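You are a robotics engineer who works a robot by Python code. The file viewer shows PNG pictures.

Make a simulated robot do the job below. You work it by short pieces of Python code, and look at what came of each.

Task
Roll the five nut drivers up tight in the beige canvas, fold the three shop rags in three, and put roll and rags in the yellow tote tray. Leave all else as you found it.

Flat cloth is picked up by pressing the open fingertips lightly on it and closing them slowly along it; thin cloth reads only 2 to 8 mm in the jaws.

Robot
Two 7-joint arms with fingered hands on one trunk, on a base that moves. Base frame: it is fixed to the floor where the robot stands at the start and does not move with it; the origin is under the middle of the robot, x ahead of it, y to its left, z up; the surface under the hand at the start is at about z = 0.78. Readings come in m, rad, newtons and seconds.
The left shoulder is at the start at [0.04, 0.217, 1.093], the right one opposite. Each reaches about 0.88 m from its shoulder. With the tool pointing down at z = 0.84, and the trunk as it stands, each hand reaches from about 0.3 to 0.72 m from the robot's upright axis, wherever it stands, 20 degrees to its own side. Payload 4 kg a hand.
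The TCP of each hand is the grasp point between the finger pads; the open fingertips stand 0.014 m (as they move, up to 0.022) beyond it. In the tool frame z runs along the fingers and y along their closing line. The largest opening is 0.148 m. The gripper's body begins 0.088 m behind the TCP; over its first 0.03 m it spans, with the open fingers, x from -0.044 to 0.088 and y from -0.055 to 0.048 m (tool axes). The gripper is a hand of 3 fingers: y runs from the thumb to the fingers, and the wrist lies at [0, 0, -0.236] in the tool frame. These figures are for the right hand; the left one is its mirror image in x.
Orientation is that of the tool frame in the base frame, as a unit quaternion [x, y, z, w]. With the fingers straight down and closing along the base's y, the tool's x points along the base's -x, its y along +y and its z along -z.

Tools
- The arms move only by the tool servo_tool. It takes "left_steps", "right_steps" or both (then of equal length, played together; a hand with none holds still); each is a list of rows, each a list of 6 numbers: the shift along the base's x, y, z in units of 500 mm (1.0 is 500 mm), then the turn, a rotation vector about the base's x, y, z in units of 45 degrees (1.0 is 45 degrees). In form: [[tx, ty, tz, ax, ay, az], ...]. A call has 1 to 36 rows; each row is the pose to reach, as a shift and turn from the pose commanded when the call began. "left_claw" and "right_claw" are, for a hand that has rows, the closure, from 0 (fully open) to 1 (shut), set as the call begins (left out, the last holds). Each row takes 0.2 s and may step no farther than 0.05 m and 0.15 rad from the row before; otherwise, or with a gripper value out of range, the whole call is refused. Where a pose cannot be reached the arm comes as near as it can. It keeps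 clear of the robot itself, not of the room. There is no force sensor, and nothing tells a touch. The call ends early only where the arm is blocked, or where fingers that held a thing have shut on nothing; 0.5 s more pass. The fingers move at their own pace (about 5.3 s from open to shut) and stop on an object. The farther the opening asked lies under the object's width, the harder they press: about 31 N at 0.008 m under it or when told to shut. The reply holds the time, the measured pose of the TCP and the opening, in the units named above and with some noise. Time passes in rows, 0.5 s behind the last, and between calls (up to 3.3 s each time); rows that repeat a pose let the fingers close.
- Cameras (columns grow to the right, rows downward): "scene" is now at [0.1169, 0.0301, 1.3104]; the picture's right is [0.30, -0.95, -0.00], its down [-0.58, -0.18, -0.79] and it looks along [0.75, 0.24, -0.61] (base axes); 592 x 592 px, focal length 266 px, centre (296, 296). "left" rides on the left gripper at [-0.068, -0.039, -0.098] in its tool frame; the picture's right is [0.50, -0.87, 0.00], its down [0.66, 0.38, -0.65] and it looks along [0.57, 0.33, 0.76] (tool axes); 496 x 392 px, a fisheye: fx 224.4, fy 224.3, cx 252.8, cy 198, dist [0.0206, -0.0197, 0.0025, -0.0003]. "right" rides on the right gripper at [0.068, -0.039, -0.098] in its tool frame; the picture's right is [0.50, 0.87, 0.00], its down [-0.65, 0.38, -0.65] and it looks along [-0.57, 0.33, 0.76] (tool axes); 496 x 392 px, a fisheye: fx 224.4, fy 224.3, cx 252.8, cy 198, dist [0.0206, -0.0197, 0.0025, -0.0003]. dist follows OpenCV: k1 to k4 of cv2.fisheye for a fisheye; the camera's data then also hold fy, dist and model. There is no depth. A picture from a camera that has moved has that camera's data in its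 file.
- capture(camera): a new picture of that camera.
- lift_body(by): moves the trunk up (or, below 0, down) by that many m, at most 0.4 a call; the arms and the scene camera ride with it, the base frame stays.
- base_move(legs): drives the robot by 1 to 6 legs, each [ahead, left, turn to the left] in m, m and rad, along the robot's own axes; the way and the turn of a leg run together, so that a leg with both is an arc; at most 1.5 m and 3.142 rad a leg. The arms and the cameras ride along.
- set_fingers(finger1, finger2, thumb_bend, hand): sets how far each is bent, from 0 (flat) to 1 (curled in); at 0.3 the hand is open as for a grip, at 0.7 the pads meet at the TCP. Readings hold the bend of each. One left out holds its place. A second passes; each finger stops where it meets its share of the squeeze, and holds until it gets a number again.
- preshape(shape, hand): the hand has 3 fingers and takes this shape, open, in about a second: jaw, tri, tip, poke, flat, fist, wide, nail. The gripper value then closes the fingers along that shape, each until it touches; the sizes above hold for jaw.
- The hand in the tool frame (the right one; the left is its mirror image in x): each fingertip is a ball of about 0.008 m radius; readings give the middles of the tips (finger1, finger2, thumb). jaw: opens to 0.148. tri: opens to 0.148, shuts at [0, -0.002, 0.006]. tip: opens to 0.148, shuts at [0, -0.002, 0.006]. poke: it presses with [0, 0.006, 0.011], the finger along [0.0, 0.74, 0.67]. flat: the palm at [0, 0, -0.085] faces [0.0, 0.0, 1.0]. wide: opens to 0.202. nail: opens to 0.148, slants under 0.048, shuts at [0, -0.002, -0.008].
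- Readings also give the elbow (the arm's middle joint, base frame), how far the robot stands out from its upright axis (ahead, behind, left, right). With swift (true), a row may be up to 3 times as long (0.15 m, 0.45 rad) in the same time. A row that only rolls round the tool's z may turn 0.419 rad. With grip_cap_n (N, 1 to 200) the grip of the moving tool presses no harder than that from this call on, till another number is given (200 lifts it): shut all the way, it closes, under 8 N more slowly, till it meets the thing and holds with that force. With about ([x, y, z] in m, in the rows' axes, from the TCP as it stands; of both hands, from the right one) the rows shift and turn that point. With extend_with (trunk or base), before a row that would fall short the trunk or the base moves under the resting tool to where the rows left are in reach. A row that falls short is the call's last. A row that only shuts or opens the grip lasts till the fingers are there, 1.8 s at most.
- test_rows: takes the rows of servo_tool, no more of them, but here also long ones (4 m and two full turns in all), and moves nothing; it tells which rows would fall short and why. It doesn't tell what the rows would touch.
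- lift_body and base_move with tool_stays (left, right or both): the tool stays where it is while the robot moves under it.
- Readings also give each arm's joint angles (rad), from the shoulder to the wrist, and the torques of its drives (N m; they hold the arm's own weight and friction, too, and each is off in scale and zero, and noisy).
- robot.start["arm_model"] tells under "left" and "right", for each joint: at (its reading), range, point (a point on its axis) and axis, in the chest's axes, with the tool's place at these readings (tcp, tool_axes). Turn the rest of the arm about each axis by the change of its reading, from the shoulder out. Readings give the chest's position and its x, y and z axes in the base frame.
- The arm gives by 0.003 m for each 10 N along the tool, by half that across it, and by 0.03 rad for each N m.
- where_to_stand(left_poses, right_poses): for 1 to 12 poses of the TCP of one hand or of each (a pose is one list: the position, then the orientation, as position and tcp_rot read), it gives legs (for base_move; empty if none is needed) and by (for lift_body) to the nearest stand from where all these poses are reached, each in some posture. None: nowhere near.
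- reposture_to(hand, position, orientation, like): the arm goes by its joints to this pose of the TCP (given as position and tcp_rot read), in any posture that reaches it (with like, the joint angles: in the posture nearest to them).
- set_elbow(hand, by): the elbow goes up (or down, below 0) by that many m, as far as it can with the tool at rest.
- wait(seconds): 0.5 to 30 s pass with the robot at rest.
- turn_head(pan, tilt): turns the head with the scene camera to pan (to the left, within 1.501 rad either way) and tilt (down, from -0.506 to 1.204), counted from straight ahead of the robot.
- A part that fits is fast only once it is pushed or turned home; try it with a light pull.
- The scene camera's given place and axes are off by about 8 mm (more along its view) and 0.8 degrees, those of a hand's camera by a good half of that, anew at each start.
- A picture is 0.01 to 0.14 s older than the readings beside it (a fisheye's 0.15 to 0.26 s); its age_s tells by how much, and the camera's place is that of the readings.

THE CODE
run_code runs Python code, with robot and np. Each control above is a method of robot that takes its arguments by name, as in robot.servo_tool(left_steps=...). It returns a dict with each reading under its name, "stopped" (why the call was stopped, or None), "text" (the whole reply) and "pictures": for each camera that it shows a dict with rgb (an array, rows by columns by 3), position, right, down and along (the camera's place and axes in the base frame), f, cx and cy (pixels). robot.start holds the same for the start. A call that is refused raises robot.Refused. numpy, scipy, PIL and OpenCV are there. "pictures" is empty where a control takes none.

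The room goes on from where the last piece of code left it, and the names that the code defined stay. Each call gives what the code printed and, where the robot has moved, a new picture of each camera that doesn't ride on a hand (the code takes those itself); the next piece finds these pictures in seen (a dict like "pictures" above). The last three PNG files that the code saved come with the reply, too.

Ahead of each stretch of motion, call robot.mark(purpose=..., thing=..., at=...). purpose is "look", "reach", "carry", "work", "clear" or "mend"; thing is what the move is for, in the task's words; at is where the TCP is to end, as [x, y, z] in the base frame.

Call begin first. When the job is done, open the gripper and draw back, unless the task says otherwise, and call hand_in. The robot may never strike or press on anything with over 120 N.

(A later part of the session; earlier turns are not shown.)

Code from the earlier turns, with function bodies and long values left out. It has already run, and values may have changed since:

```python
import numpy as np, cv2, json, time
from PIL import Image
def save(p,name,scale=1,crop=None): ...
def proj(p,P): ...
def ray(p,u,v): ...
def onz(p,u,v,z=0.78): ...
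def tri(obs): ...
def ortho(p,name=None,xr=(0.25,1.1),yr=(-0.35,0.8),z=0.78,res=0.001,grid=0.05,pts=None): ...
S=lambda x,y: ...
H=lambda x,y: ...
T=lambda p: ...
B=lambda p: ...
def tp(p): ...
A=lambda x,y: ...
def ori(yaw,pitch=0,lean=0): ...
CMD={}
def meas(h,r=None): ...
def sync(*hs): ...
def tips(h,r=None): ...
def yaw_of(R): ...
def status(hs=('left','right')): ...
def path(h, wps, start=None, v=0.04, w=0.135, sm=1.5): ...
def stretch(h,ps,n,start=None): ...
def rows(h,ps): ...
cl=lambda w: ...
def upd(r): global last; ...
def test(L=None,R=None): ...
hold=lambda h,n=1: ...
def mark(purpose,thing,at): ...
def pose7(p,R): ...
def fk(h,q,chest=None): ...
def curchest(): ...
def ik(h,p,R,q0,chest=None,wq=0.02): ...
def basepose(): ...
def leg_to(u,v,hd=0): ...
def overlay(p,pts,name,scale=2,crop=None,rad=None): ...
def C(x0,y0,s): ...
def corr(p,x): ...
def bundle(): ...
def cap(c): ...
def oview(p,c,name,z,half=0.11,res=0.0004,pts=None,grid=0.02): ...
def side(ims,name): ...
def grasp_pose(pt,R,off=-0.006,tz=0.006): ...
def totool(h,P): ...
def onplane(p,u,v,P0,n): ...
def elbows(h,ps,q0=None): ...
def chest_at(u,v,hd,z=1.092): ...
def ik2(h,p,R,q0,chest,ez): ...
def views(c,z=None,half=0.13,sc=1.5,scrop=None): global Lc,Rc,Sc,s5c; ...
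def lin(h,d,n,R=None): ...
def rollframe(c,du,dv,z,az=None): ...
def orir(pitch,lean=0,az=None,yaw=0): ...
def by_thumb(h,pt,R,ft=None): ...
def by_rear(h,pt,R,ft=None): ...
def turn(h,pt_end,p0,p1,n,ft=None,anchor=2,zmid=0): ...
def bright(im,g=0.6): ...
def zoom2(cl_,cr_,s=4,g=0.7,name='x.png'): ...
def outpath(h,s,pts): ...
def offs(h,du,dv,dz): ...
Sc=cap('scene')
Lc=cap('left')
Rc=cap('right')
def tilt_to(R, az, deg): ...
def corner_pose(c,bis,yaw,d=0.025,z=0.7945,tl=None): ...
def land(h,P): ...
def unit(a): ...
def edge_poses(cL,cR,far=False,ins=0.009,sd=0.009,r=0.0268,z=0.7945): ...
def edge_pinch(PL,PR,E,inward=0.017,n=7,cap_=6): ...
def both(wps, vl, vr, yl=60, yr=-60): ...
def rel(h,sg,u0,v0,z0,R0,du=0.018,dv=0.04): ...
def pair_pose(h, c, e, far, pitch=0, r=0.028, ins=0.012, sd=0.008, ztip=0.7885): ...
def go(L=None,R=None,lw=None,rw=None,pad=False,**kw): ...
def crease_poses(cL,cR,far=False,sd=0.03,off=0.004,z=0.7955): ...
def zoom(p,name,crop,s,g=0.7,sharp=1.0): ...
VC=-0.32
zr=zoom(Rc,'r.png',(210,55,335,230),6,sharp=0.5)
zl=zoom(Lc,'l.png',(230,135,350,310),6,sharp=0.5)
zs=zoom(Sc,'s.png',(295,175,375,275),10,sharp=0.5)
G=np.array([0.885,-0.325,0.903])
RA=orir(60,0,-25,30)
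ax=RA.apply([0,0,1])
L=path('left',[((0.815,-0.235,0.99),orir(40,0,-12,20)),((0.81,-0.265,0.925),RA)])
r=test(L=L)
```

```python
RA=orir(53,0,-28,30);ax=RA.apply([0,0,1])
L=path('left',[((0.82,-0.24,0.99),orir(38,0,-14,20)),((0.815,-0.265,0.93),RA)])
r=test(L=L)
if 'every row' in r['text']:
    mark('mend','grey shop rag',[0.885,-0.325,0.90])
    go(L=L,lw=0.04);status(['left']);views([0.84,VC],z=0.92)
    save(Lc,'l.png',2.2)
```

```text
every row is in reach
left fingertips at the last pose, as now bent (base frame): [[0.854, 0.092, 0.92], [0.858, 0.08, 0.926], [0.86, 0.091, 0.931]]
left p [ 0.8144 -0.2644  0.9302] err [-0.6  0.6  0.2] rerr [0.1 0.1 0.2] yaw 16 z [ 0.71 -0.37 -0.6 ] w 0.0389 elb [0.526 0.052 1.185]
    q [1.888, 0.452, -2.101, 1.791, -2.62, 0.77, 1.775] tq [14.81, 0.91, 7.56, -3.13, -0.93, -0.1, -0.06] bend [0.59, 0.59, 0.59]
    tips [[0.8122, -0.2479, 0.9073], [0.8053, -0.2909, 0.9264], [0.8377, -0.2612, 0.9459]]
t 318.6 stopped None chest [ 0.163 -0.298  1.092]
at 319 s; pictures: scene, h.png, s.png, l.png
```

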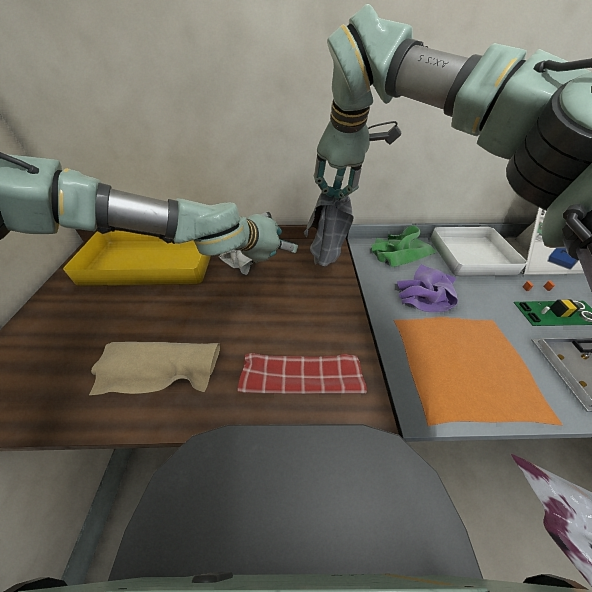

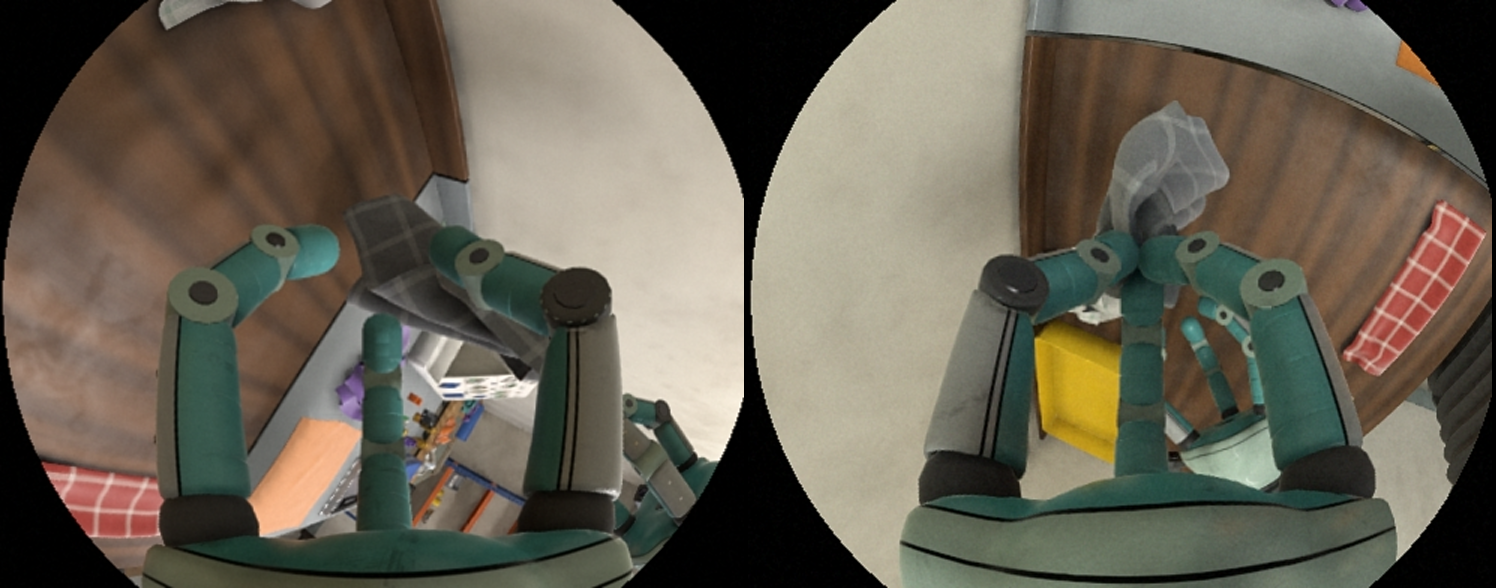

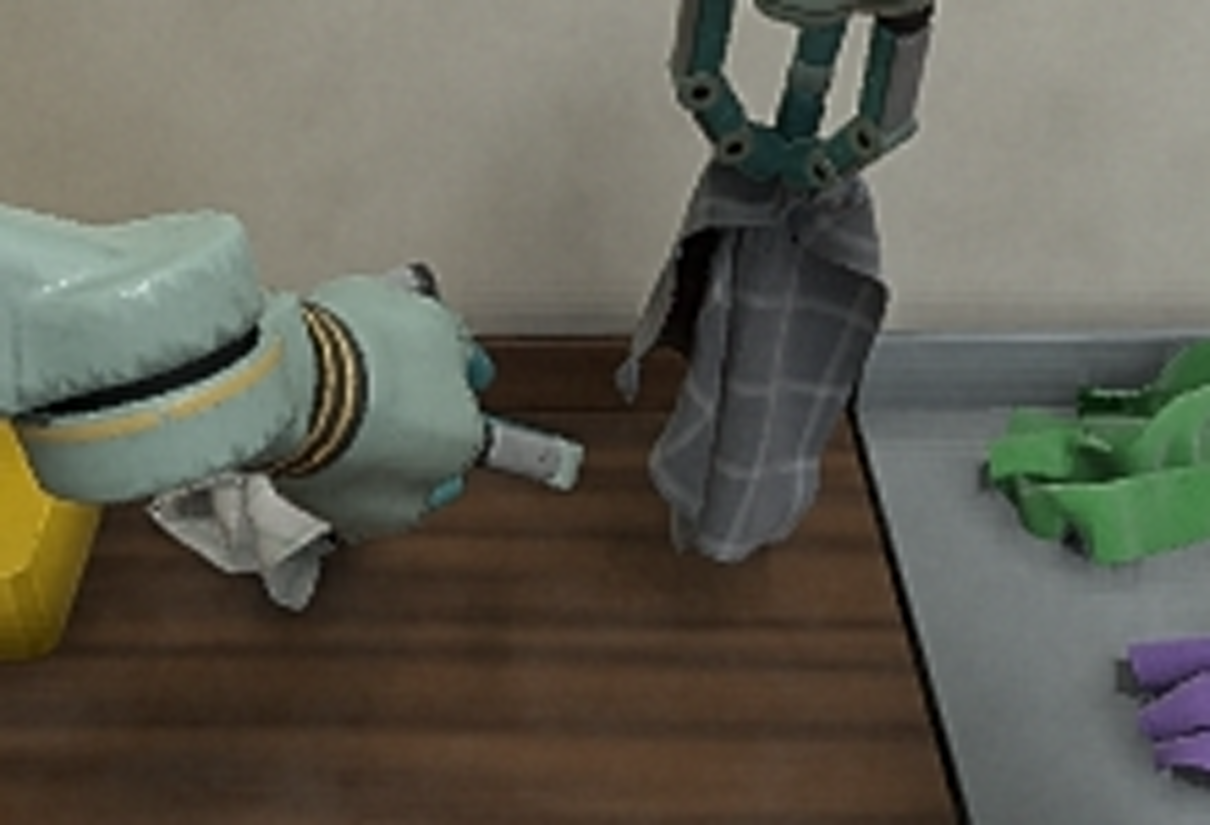

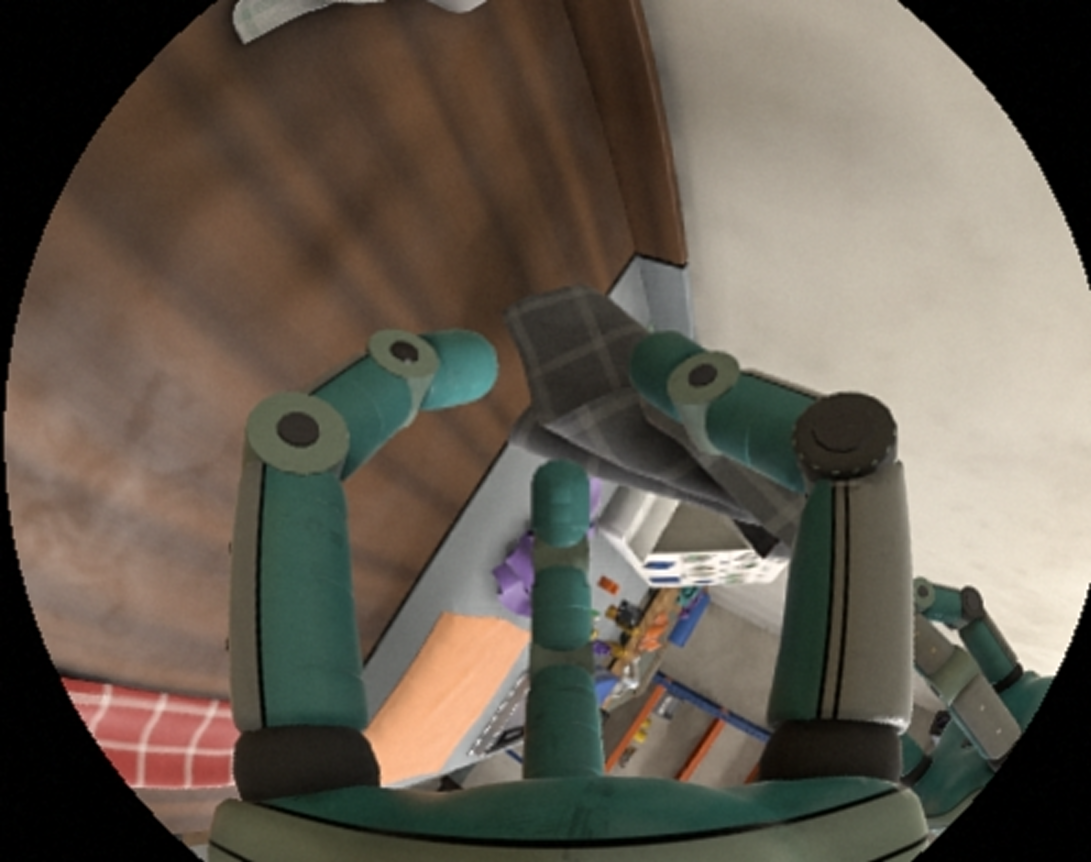

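```python
zl=zoom(Lc,'l.png',(215,115,385,270),6.5,sharp=0.6,g=0.6)
zs=zoom(Sc,'s.png',(295,175,375,275),10,sharp=0.5)
pts=[onz(Sc,*zs(108,622),z) for z in np.arange(0.86,0.961,0.01)]
print(np.round(pts,3))
im=np.array(Image.open('l.png'))
for P,z in zip(pts,np.arange(0.86,0.961,0.01)):
    uv=(proj(Lc,P)-[215,115]+.5)*6.5
    cv2.circle(im,(int(uv[0]),int(uv[1])),5,(255,0,255),1);cv2.putText(im,'%.2f'%z,(int(uv[0])+6,int(uv[1])),0,0.5,(255,255,0),1)
Image.fromarray(im).save('l.png')
```

```text
[[ 0.944 -0.333  0.86 ]
 [ 0.929 -0.332  0.87 ]
 [ 0.914 -0.332  0.88 ]
 [ 0.898 -0.331  0.89 ]
 [ 0.883 -0.33   0.9  ]
 [ 0.868 -0.329  0.91 ]
 [ 0.852 -0.329  0.92 ]
 [ 0.837 -0.328  0.93 ]
 [ 0.822 -0.327  0.94 ]
 [ 0.806 -0.326  0.95 ]
 [ 0.791 -0.325  0.96 ]]
at 319 s; pictures: s.png, l.png
```

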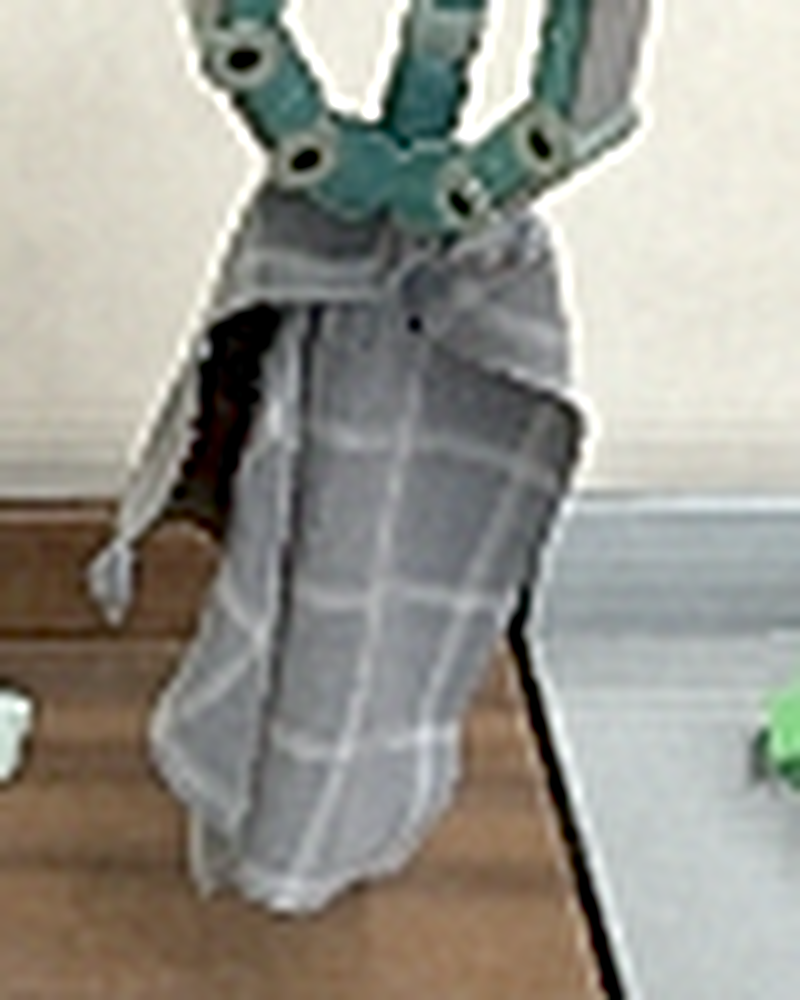

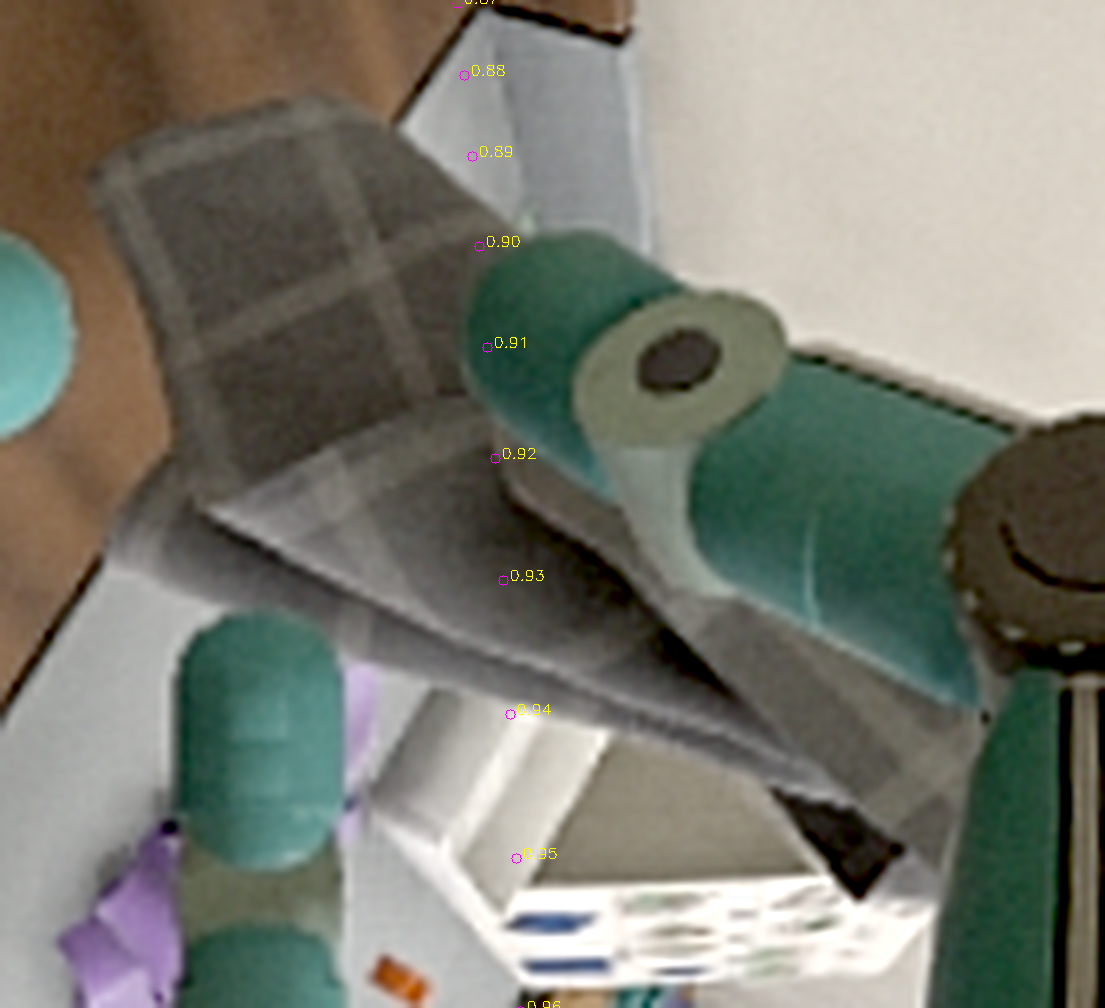

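```python
L=path('left',[((0.826,-0.314,0.944),RA,0.02),((0.866,-0.323,0.94),RA,0.014)],sm=1)
r=test(L=L)
if 'every row' in r['text']:
    go(L=L);status(['left']);views([0.84,VC],z=0.92)
    zl=zoom(Lc,'l.png',(160,90,400,300),4.5,sharp=0.5,g=0.6)
```

```text
every row is in reach
left fingertips at the last pose, as now bent (base frame): [[0.914, 0.07, 0.917], [0.925, 0.028, 0.936], [0.943, 0.068, 0.956]]
left p [ 0.8661 -0.3223  0.9406] err [0.1 0.7 0.6] rerr [ 0.2 -0.1  0.2] yaw 16 z [ 0.71 -0.37 -0.6 ] w 0.0389 elb [ 0.547 -0.018  1.186]
    q [1.873, 0.251, -2.103, 1.484, -2.382, 0.66, 1.66] tq [17.19, 0.25, 6.64, -4.43, -0.83, -0.27, 0.01] bend [0.59, 0.59, 0.59]
    tips [[0.8639, -0.3058, 0.9177], [0.857, -0.3487, 0.9367], [0.8894, -0.3191, 0.9563]]
t 320.6 stopped None chest [ 0.163 -0.299  1.093]
at 321 s; pictures: scene, h.png, s.png, l.png
```

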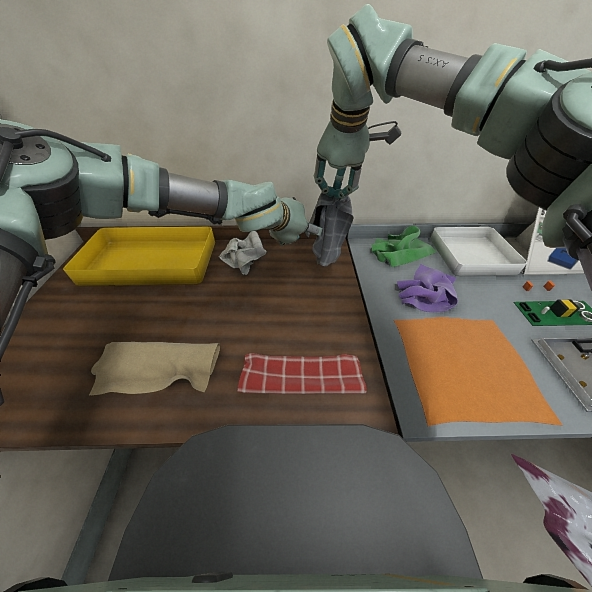

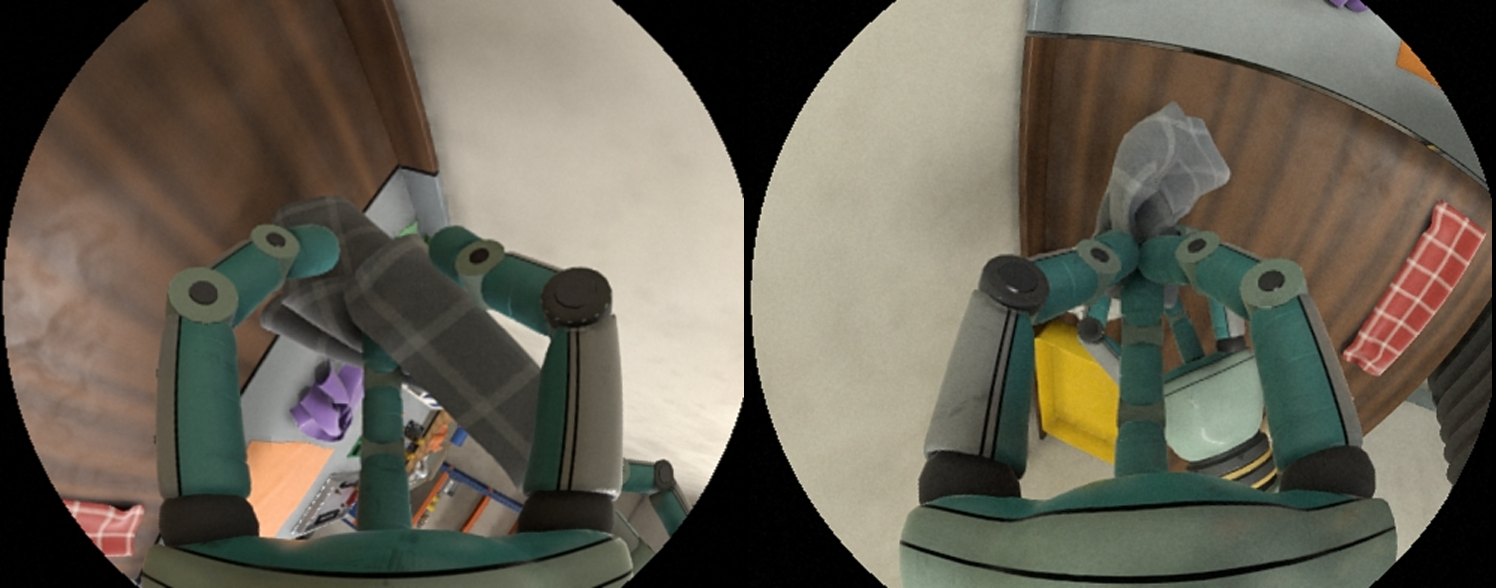

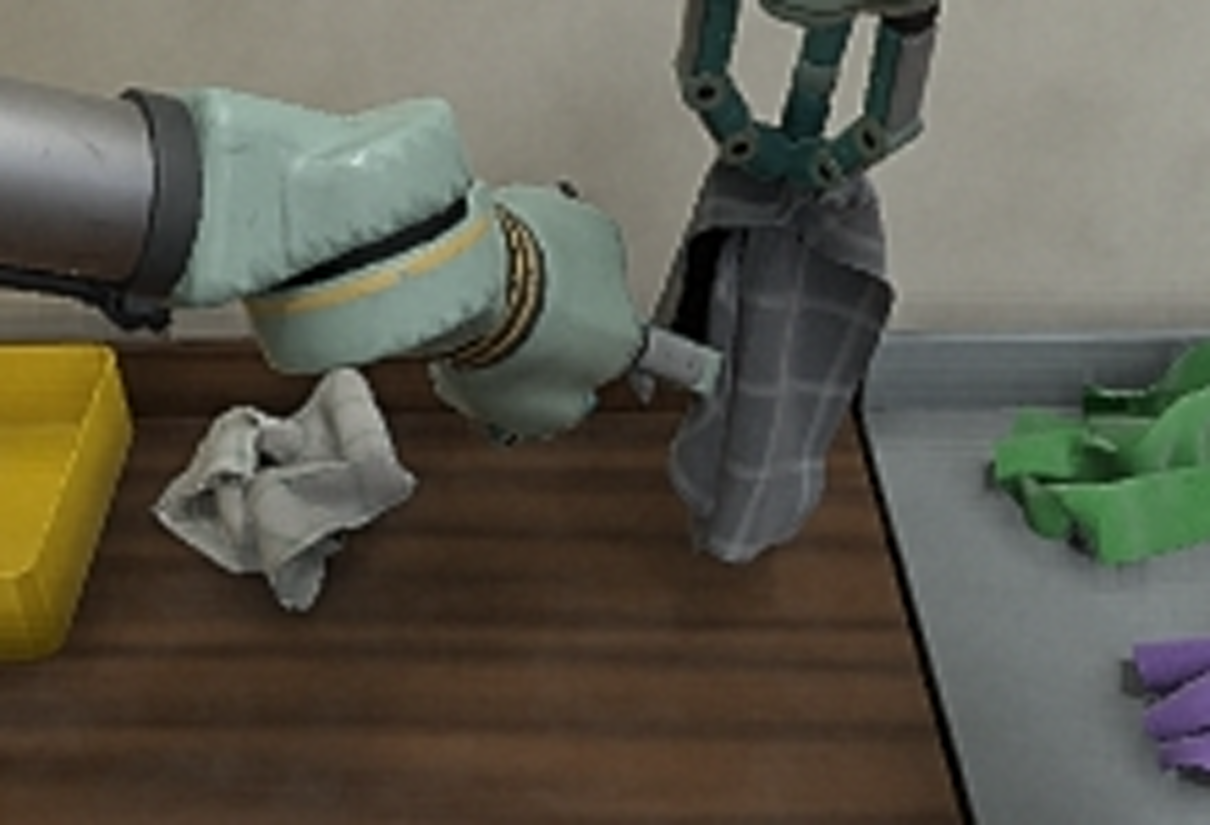

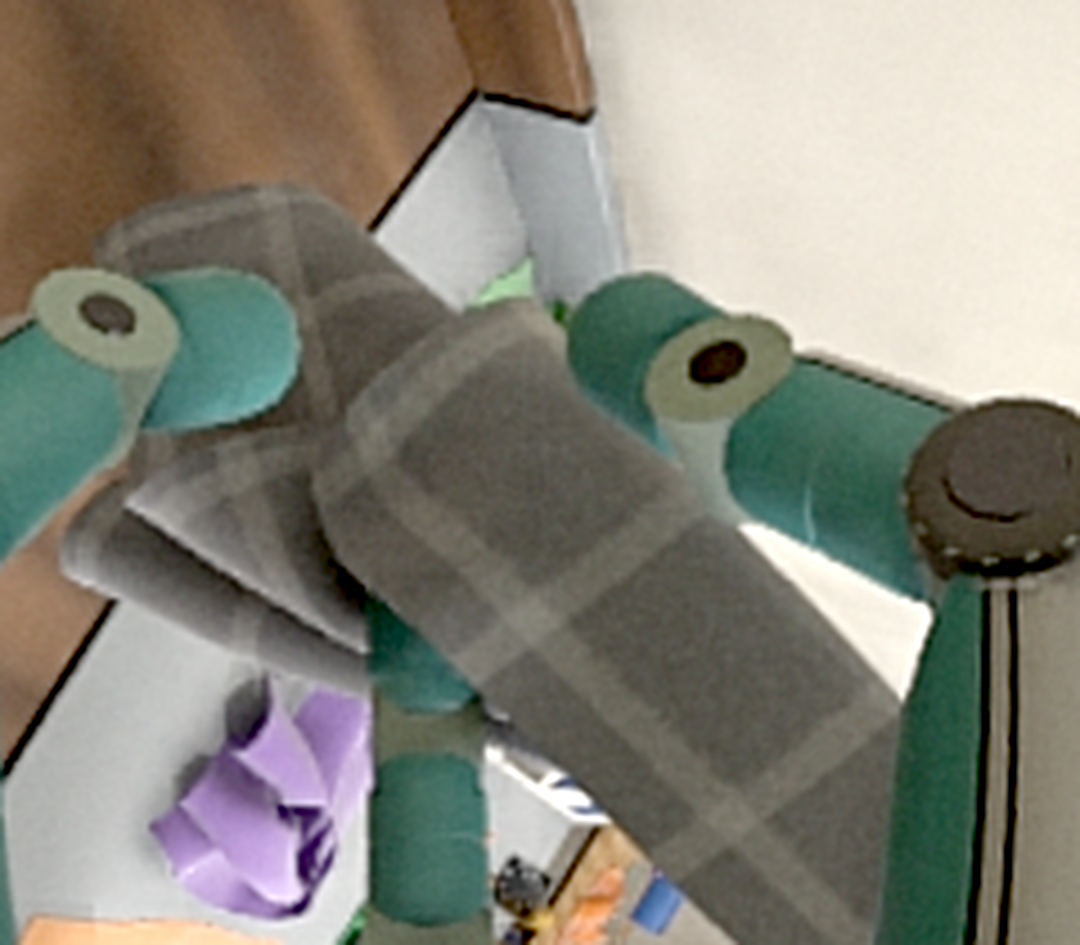

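```python
go(L=hold('left'),lw=0,grip_cap_n=14);status(['left'])
mark('work','grey shop rag',[0.84,-0.253,1.05])
L=path('left',[((0.86,-0.29,0.968),orir(43,0,-20,10),0.025),((0.85,-0.262,1.01),orir(32,0,-10,-12),0.025),((0.842,-0.253,1.05),ori(-30,22),0.025)])
print([round(float(np.linalg.norm(a[0]-CMD['right'][0])),3) for a in L])
r=test(L=L)
if 'every row' in r['text']:
    go(L=L);status();views([0.84,VC],z=0.92)
```

```text
left p [ 0.866  -0.3223  0.9399] err [-0.   0.7 -0.1] rerr [ 0.2 -0.1  0.2] yaw 16 z [ 0.71 -0.37 -0.6 ] w 0.0 elb [ 0.547 -0.018  1.186]
    q [1.871, 0.25, -2.103, 1.484, -2.384, 0.66, 1.663] tq [17.32, 1.15, 7.53, -3.82, -0.86, -0.22, -0.04] bend [0.7, 0.68, 0.7]
    tips [[0.871, -0.3201, 0.9311], [0.8665, -0.3336, 0.9344], [0.8758, -0.324, 0.94]]
t 324.4 stopped None chest [ 0.163 -0.299  1.093]
[0.131, 0.13, 0.13, 0.131, 0.131, 0.134, 0.135, 0.137, 0.138]
every row is in reach
left fingertips at the last pose, as now bent (base frame): [[0.874, 0.118, 1.043], [0.87, 0.104, 1.04], [0.88, 0.11, 1.046]]
left p [ 0.842  -0.2528  1.0497] err [-0.   0.2 -0.3] rerr [-0.2 -0.1 -0. ] yaw -32 z [ 0.38 -0.   -0.93] w 0.0 elb [ 0.517 -0.092  1.274]
    q [2.138, 0.042, -2.218, 0.949, -1.417, 1.4, -0.182] tq [17.41, 2.2, 4.05, -6.25, -0.74, -0.09, -0.13] bend [0.69, 0.68, 0.7]
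    tips [[0.8466, -0.2459, 1.0427], [0.8378, -0.2578, 1.0389], [0.8499, -0.2562, 1.0448]]
right p [ 0.8403 -0.3902  1.0503] err [0.3 0.8 0.3] rerr [-0.3 -0.1 -0.2] yaw -23 z [ 0.38 -0.01 -0.93] w 0.0022 elb [ 0.534 -0.566  1.224]
    q [1.955, 0.215, -1.721, 1.028, -2.032, 1.73, 0.642] tq [20.94, 1.34, 5.62, -1.86, -0.32, -0.49, -0.01] bend [0.71, 0.7, 0.7]
    tips [[0.8356, -0.394, 1.0438], [0.8404, -0.3818, 1.0436], [0.85, -0.393, 1.0476]]
t 326.8 stopped None chest [ 0.163 -0.299  1.092]
at 327 s; pictures: scene, h.png, s.png
```

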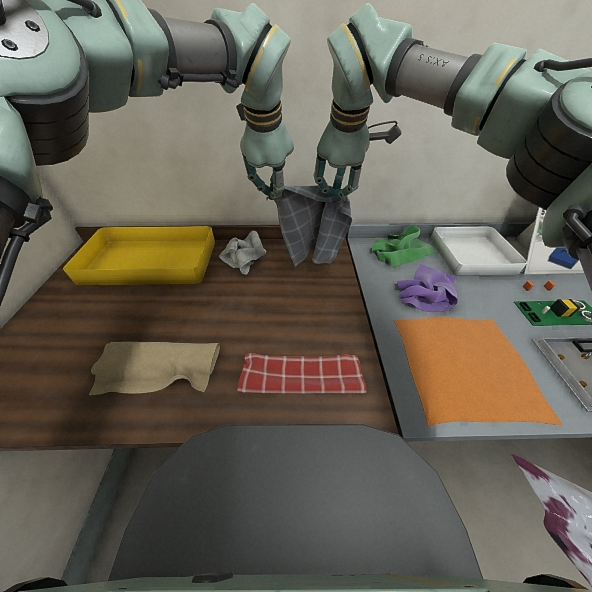

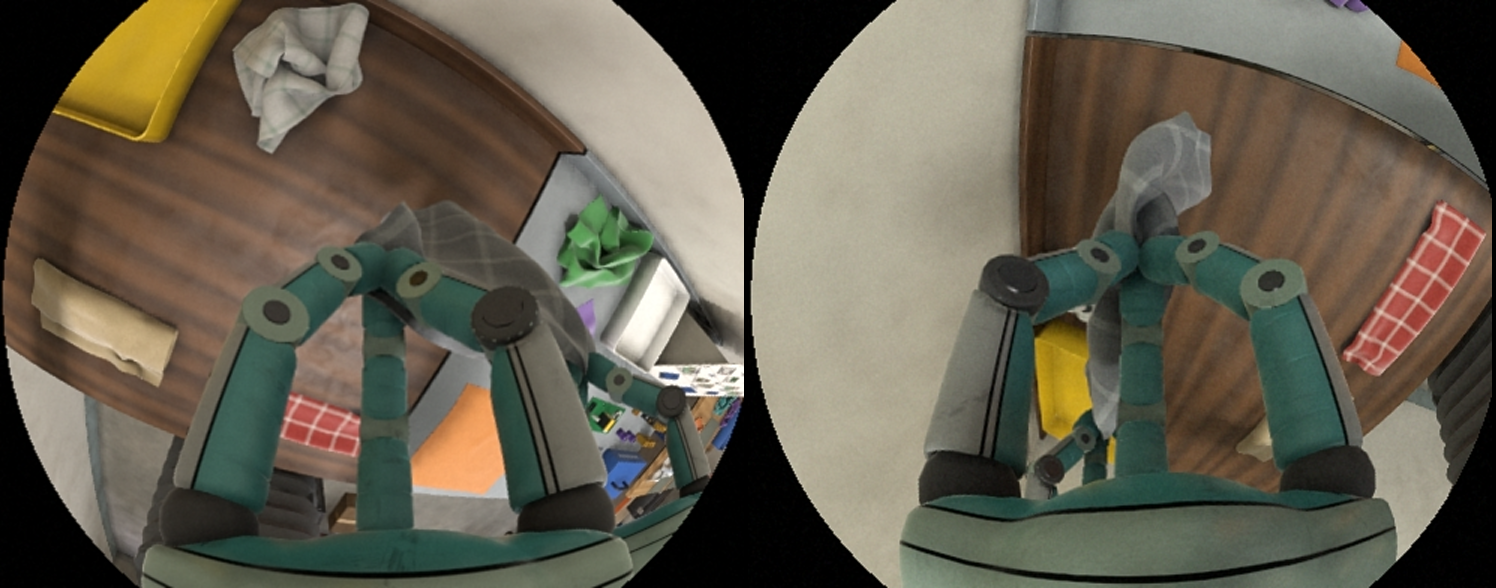

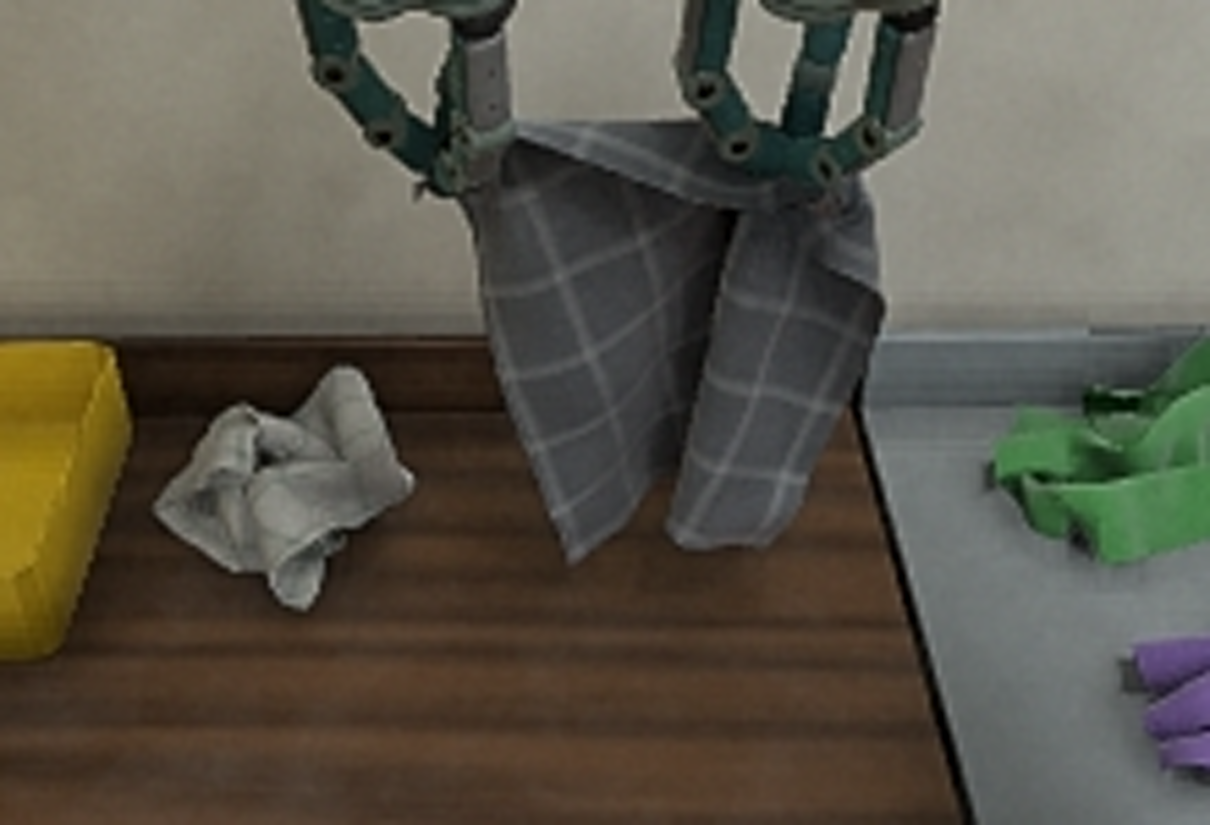

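```python
status(['left','right'])
views([0.84,-0.32],0.95)
```

```text
left p [ 0.842  -0.2528  1.0497] err [-0.   0.2 -0.3] rerr [-0.2 -0.1 -0. ] yaw -32 z [ 0.38 -0.   -0.93] w 0.0 elb [ 0.517 -0.092  1.274]
    q [2.138, 0.042, -2.218, 0.949, -1.417, 1.4, -0.182] tq [17.41, 2.2, 4.05, -6.25, -0.74, -0.09, -0.13] bend [0.69, 0.68, 0.7]
    tips [[0.8466, -0.2459, 1.0427], [0.8378, -0.2578, 1.0389], [0.8499, -0.2562, 1.0448]]
right p [ 0.8403 -0.3902  1.0503] err [0.3 0.8 0.3] rerr [-0.3 -0.1 -0.2] yaw -23 z [ 0.38 -0.01 -0.93] w 0.0022 elb [ 0.534 -0.566  1.224]
    q [1.955, 0.215, -1.721, 1.028, -2.032, 1.73, 0.642] tq [20.94, 1.34, 5.62, -1.86, -0.32, -0.49, -0.01] bend [0.71, 0.7, 0.7]
    tips [[0.8356, -0.394, 1.0438], [0.8404, -0.3818, 1.0436], [0.85, -0.393, 1.0476]]
t 326.8 stopped None chest [ 0.163 -0.299  1.092]
at 329 s; pictures: h.png, s.png
```

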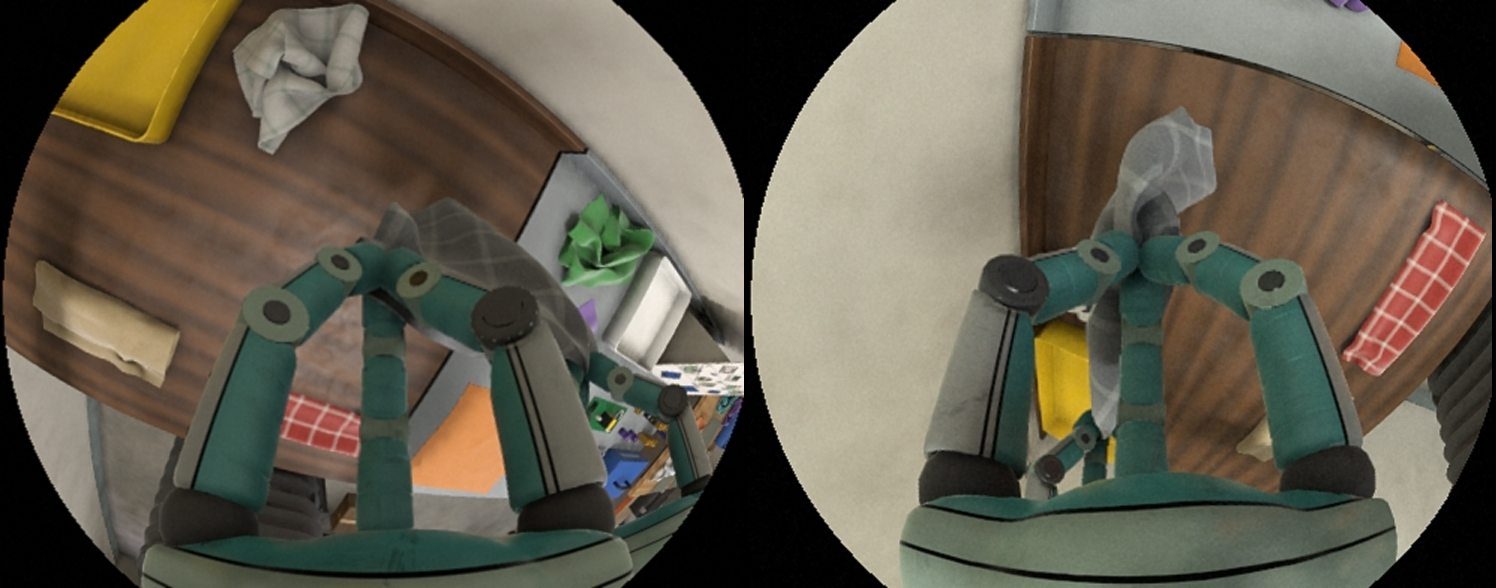

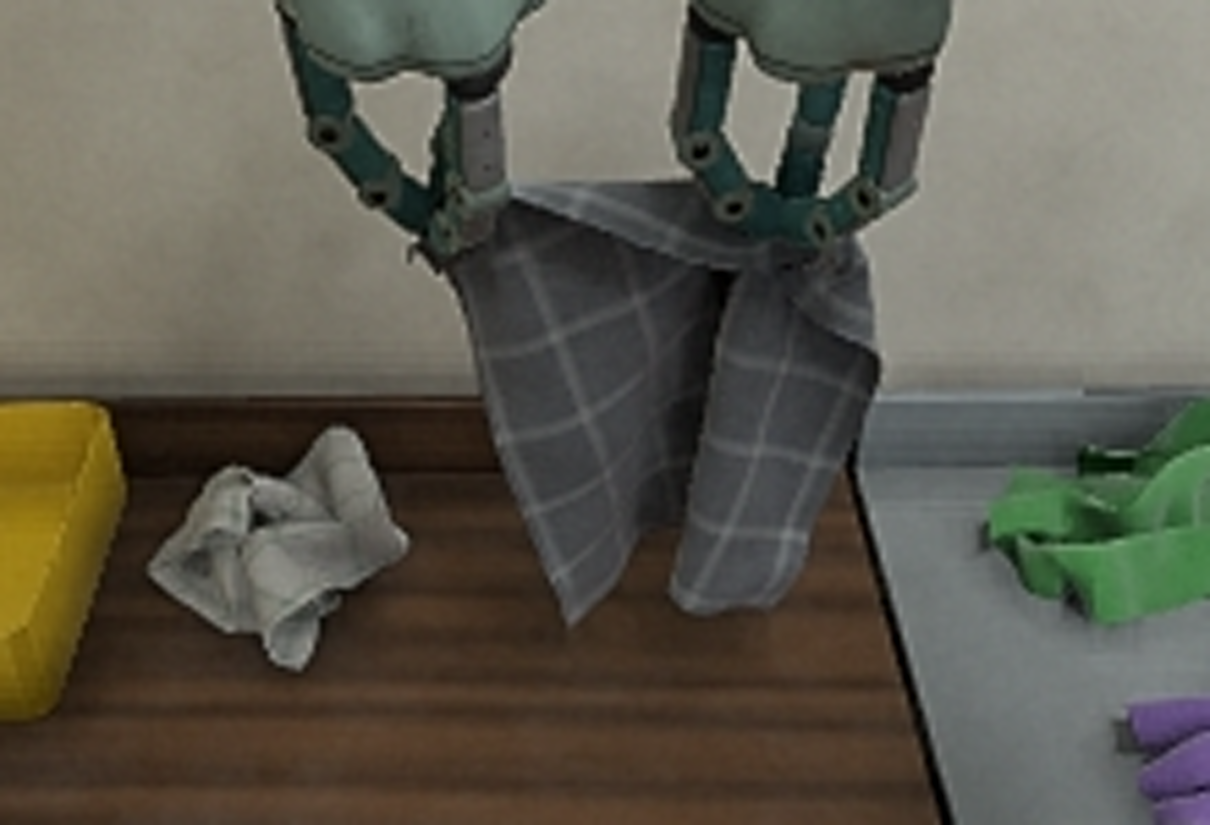

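```python
RR=orir(53,0,28,-30)
pl=np.array([0.80,-0.25,1.17]);pr=np.array([0.715,-0.385,1.0])
L=hold('left',4)+path('left',[(pl,ori(-30,35),0.025)])
R=hold('right',4)+path('right',[((0.81,-0.41,1.06),None,0.03),(pr,RR,0.03)])
print(len(L),len(R));r=test(L,R);print(r['text'][:400])
print(elbows('left',[L[-1]]),elbows('right',[R[-1]]))
```

```text
11 12
every row is in reach
left fingertips at the last pose, as now bent (base frame): [[0.835, 0.105, 1.165], [0.833, 0.091, 1.159], [0.842, 0.096, 1.168]]
right fingertips at the last pose, as now bent (base frame): [[0.811, -0.064, 0.992], [0.806, -0.053, 0.996], [0.819, -0.057, 1.003]]
every row is in reach
left fingertips at the last pose, as now bent (base frame): [[0.835, 0.105, 1.165], [0.833, 0.091, 1.159], [0.842, 0.096, 1.168]]
right fingertips at the last pose, as now bent (base frame): [[0.811, -0.064, 0.992], [0.806, -0.053, 0.996], [0.819, -0.057, 1.003]]
[[ 0.4584 -0.0622  1.3508  0.      0.      2.402   0.1312 -2.186   1.2207 -1.4995  1.3264  0.0271]] [[ 0.4848 -0.743   1.1068  0.      0.0001  1.6093  0.741  -1.4383  2.1835 -2.6374  1.3852  1.2088]]
at 329 s; pictures: scene
```

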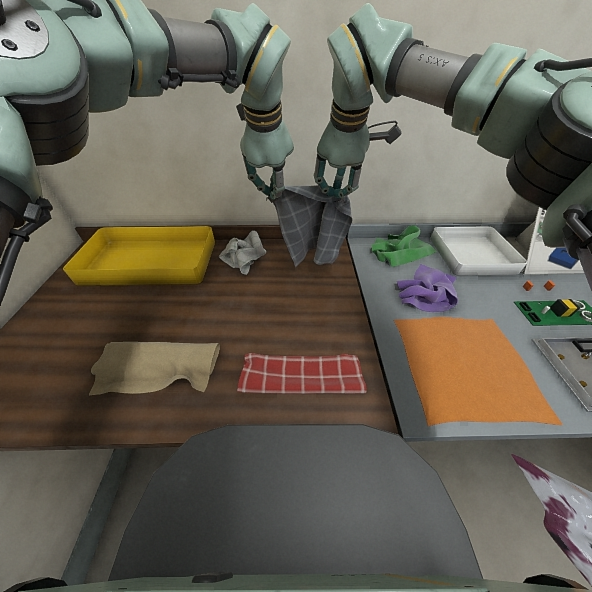

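```python
mark('reach','grey rag corner',pr)
L=hold('left',1)+path('left',[(pl,ori(-30,35),0.025)])
R=hold('right',1)+path('right',[((0.815,-0.41,1.06),None,0.03),(pr,RR,0.03)])
go(L,R,rw=0.05)
status(['left','right'])
views([0.80,-0.27],1.0)
```

```text
left p [ 0.7996 -0.2504  1.17  ] err [-0.4 -0.4  0. ] rerr [-0.  -0.1 -0.2] yaw -35 z [ 0.57 -0.   -0.82] w 0.0 elb [ 0.454 -0.059  1.354]
    q [2.416, 0.136, -2.183, 1.241, -1.501, 1.325, 0.038] tq [13.86, 2.29, 4.64, -6.29, -0.71, -0.4, -0.03] bend [0.69, 0.68, 0.7]
    tips [[0.8057, -0.2436, 1.1642], [0.7979, -0.2554, 1.1586], [0.8084, -0.2539, 1.167]]
right p [ 0.7156 -0.3842  1.0003] err [0.6 0.8 0.3] rerr [-0.1  0.1 -0.1] yaw -16 z [ 0.7   0.37 -0.6 ] w 0.0496 elb [ 0.481 -0.743  1.129]
    q [1.695, 0.747, -1.534, 2.196, -2.615, 1.33, 1.285] tq [15.41, -1.09, 6.53, -1.32, -0.52, -0.62, -0.05] bend [0.57, 0.56, 0.56]
    tips [[0.7121, -0.4041, 0.9739], [0.7042, -0.3517, 0.9963], [0.7428, -0.3882, 1.0199]]
t 332.7 stopped None chest [ 0.162 -0.299  1.092]
at 333 s; pictures: scene, h.png, s.png
```

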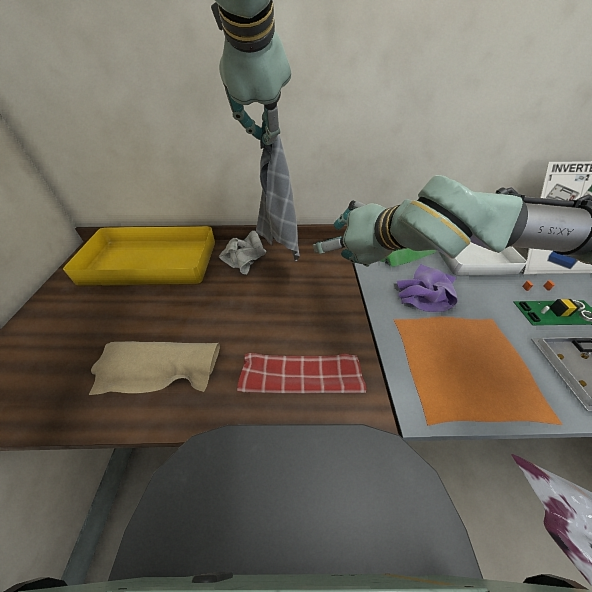

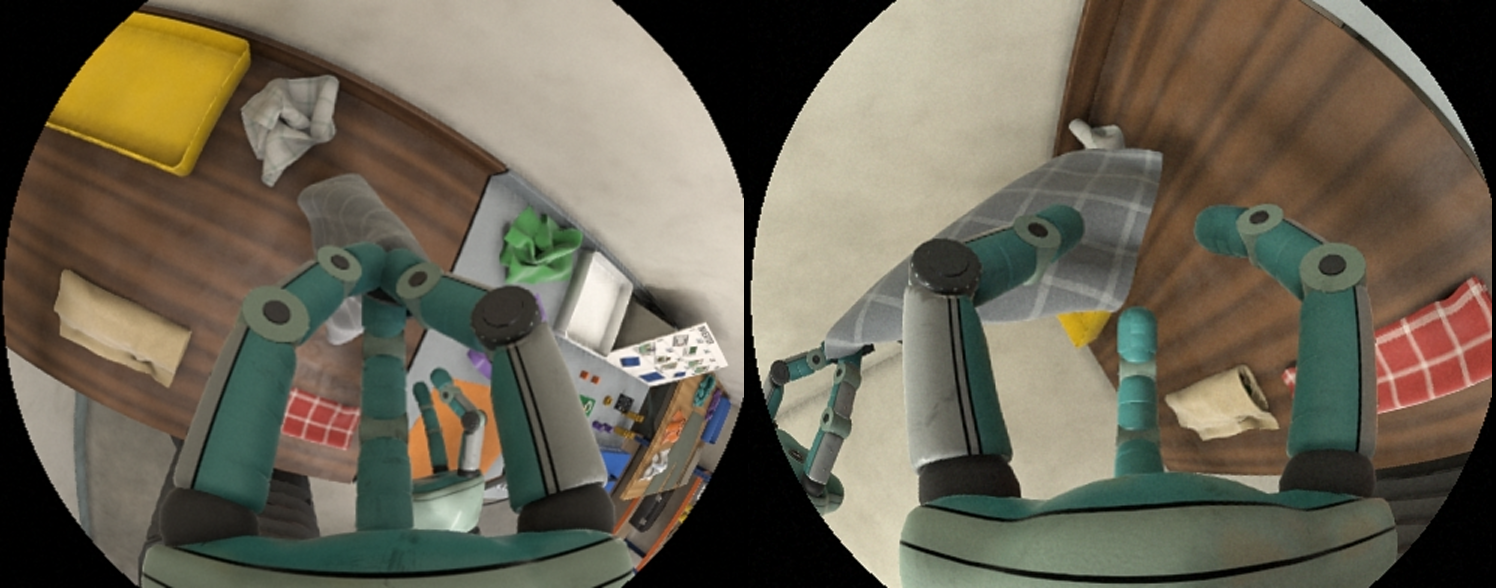

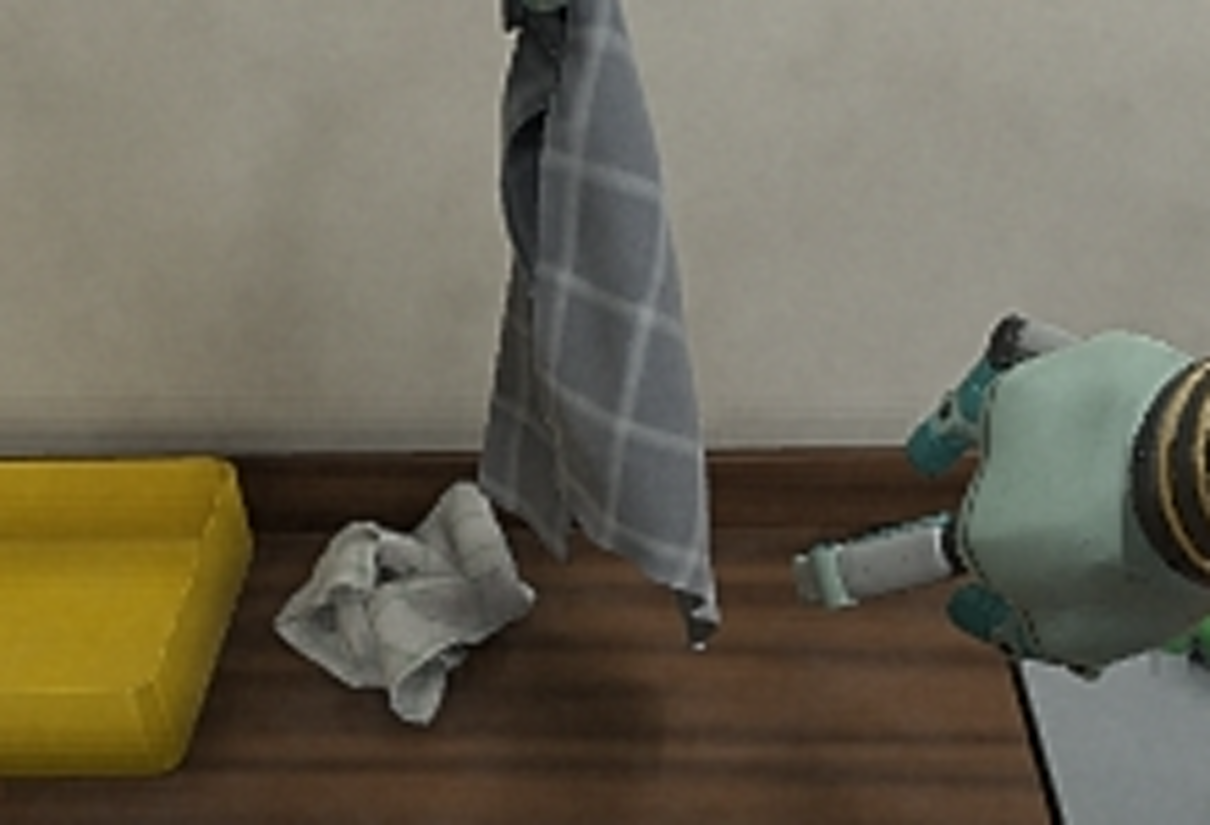

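```python
Lc,Rc,Sc=cap('left'),cap('right'),cap('scene')
zs=zoom(Sc,'s.png',(235,125,325,275),7)
zr=zoom(Rc,'r.png',(40,70,300,260),4.5)
zl=zoom(Lc,'l.png',(180,100,300,250),6)
```

```text
at 335 s; pictures: s.png, r.png, l.png
```

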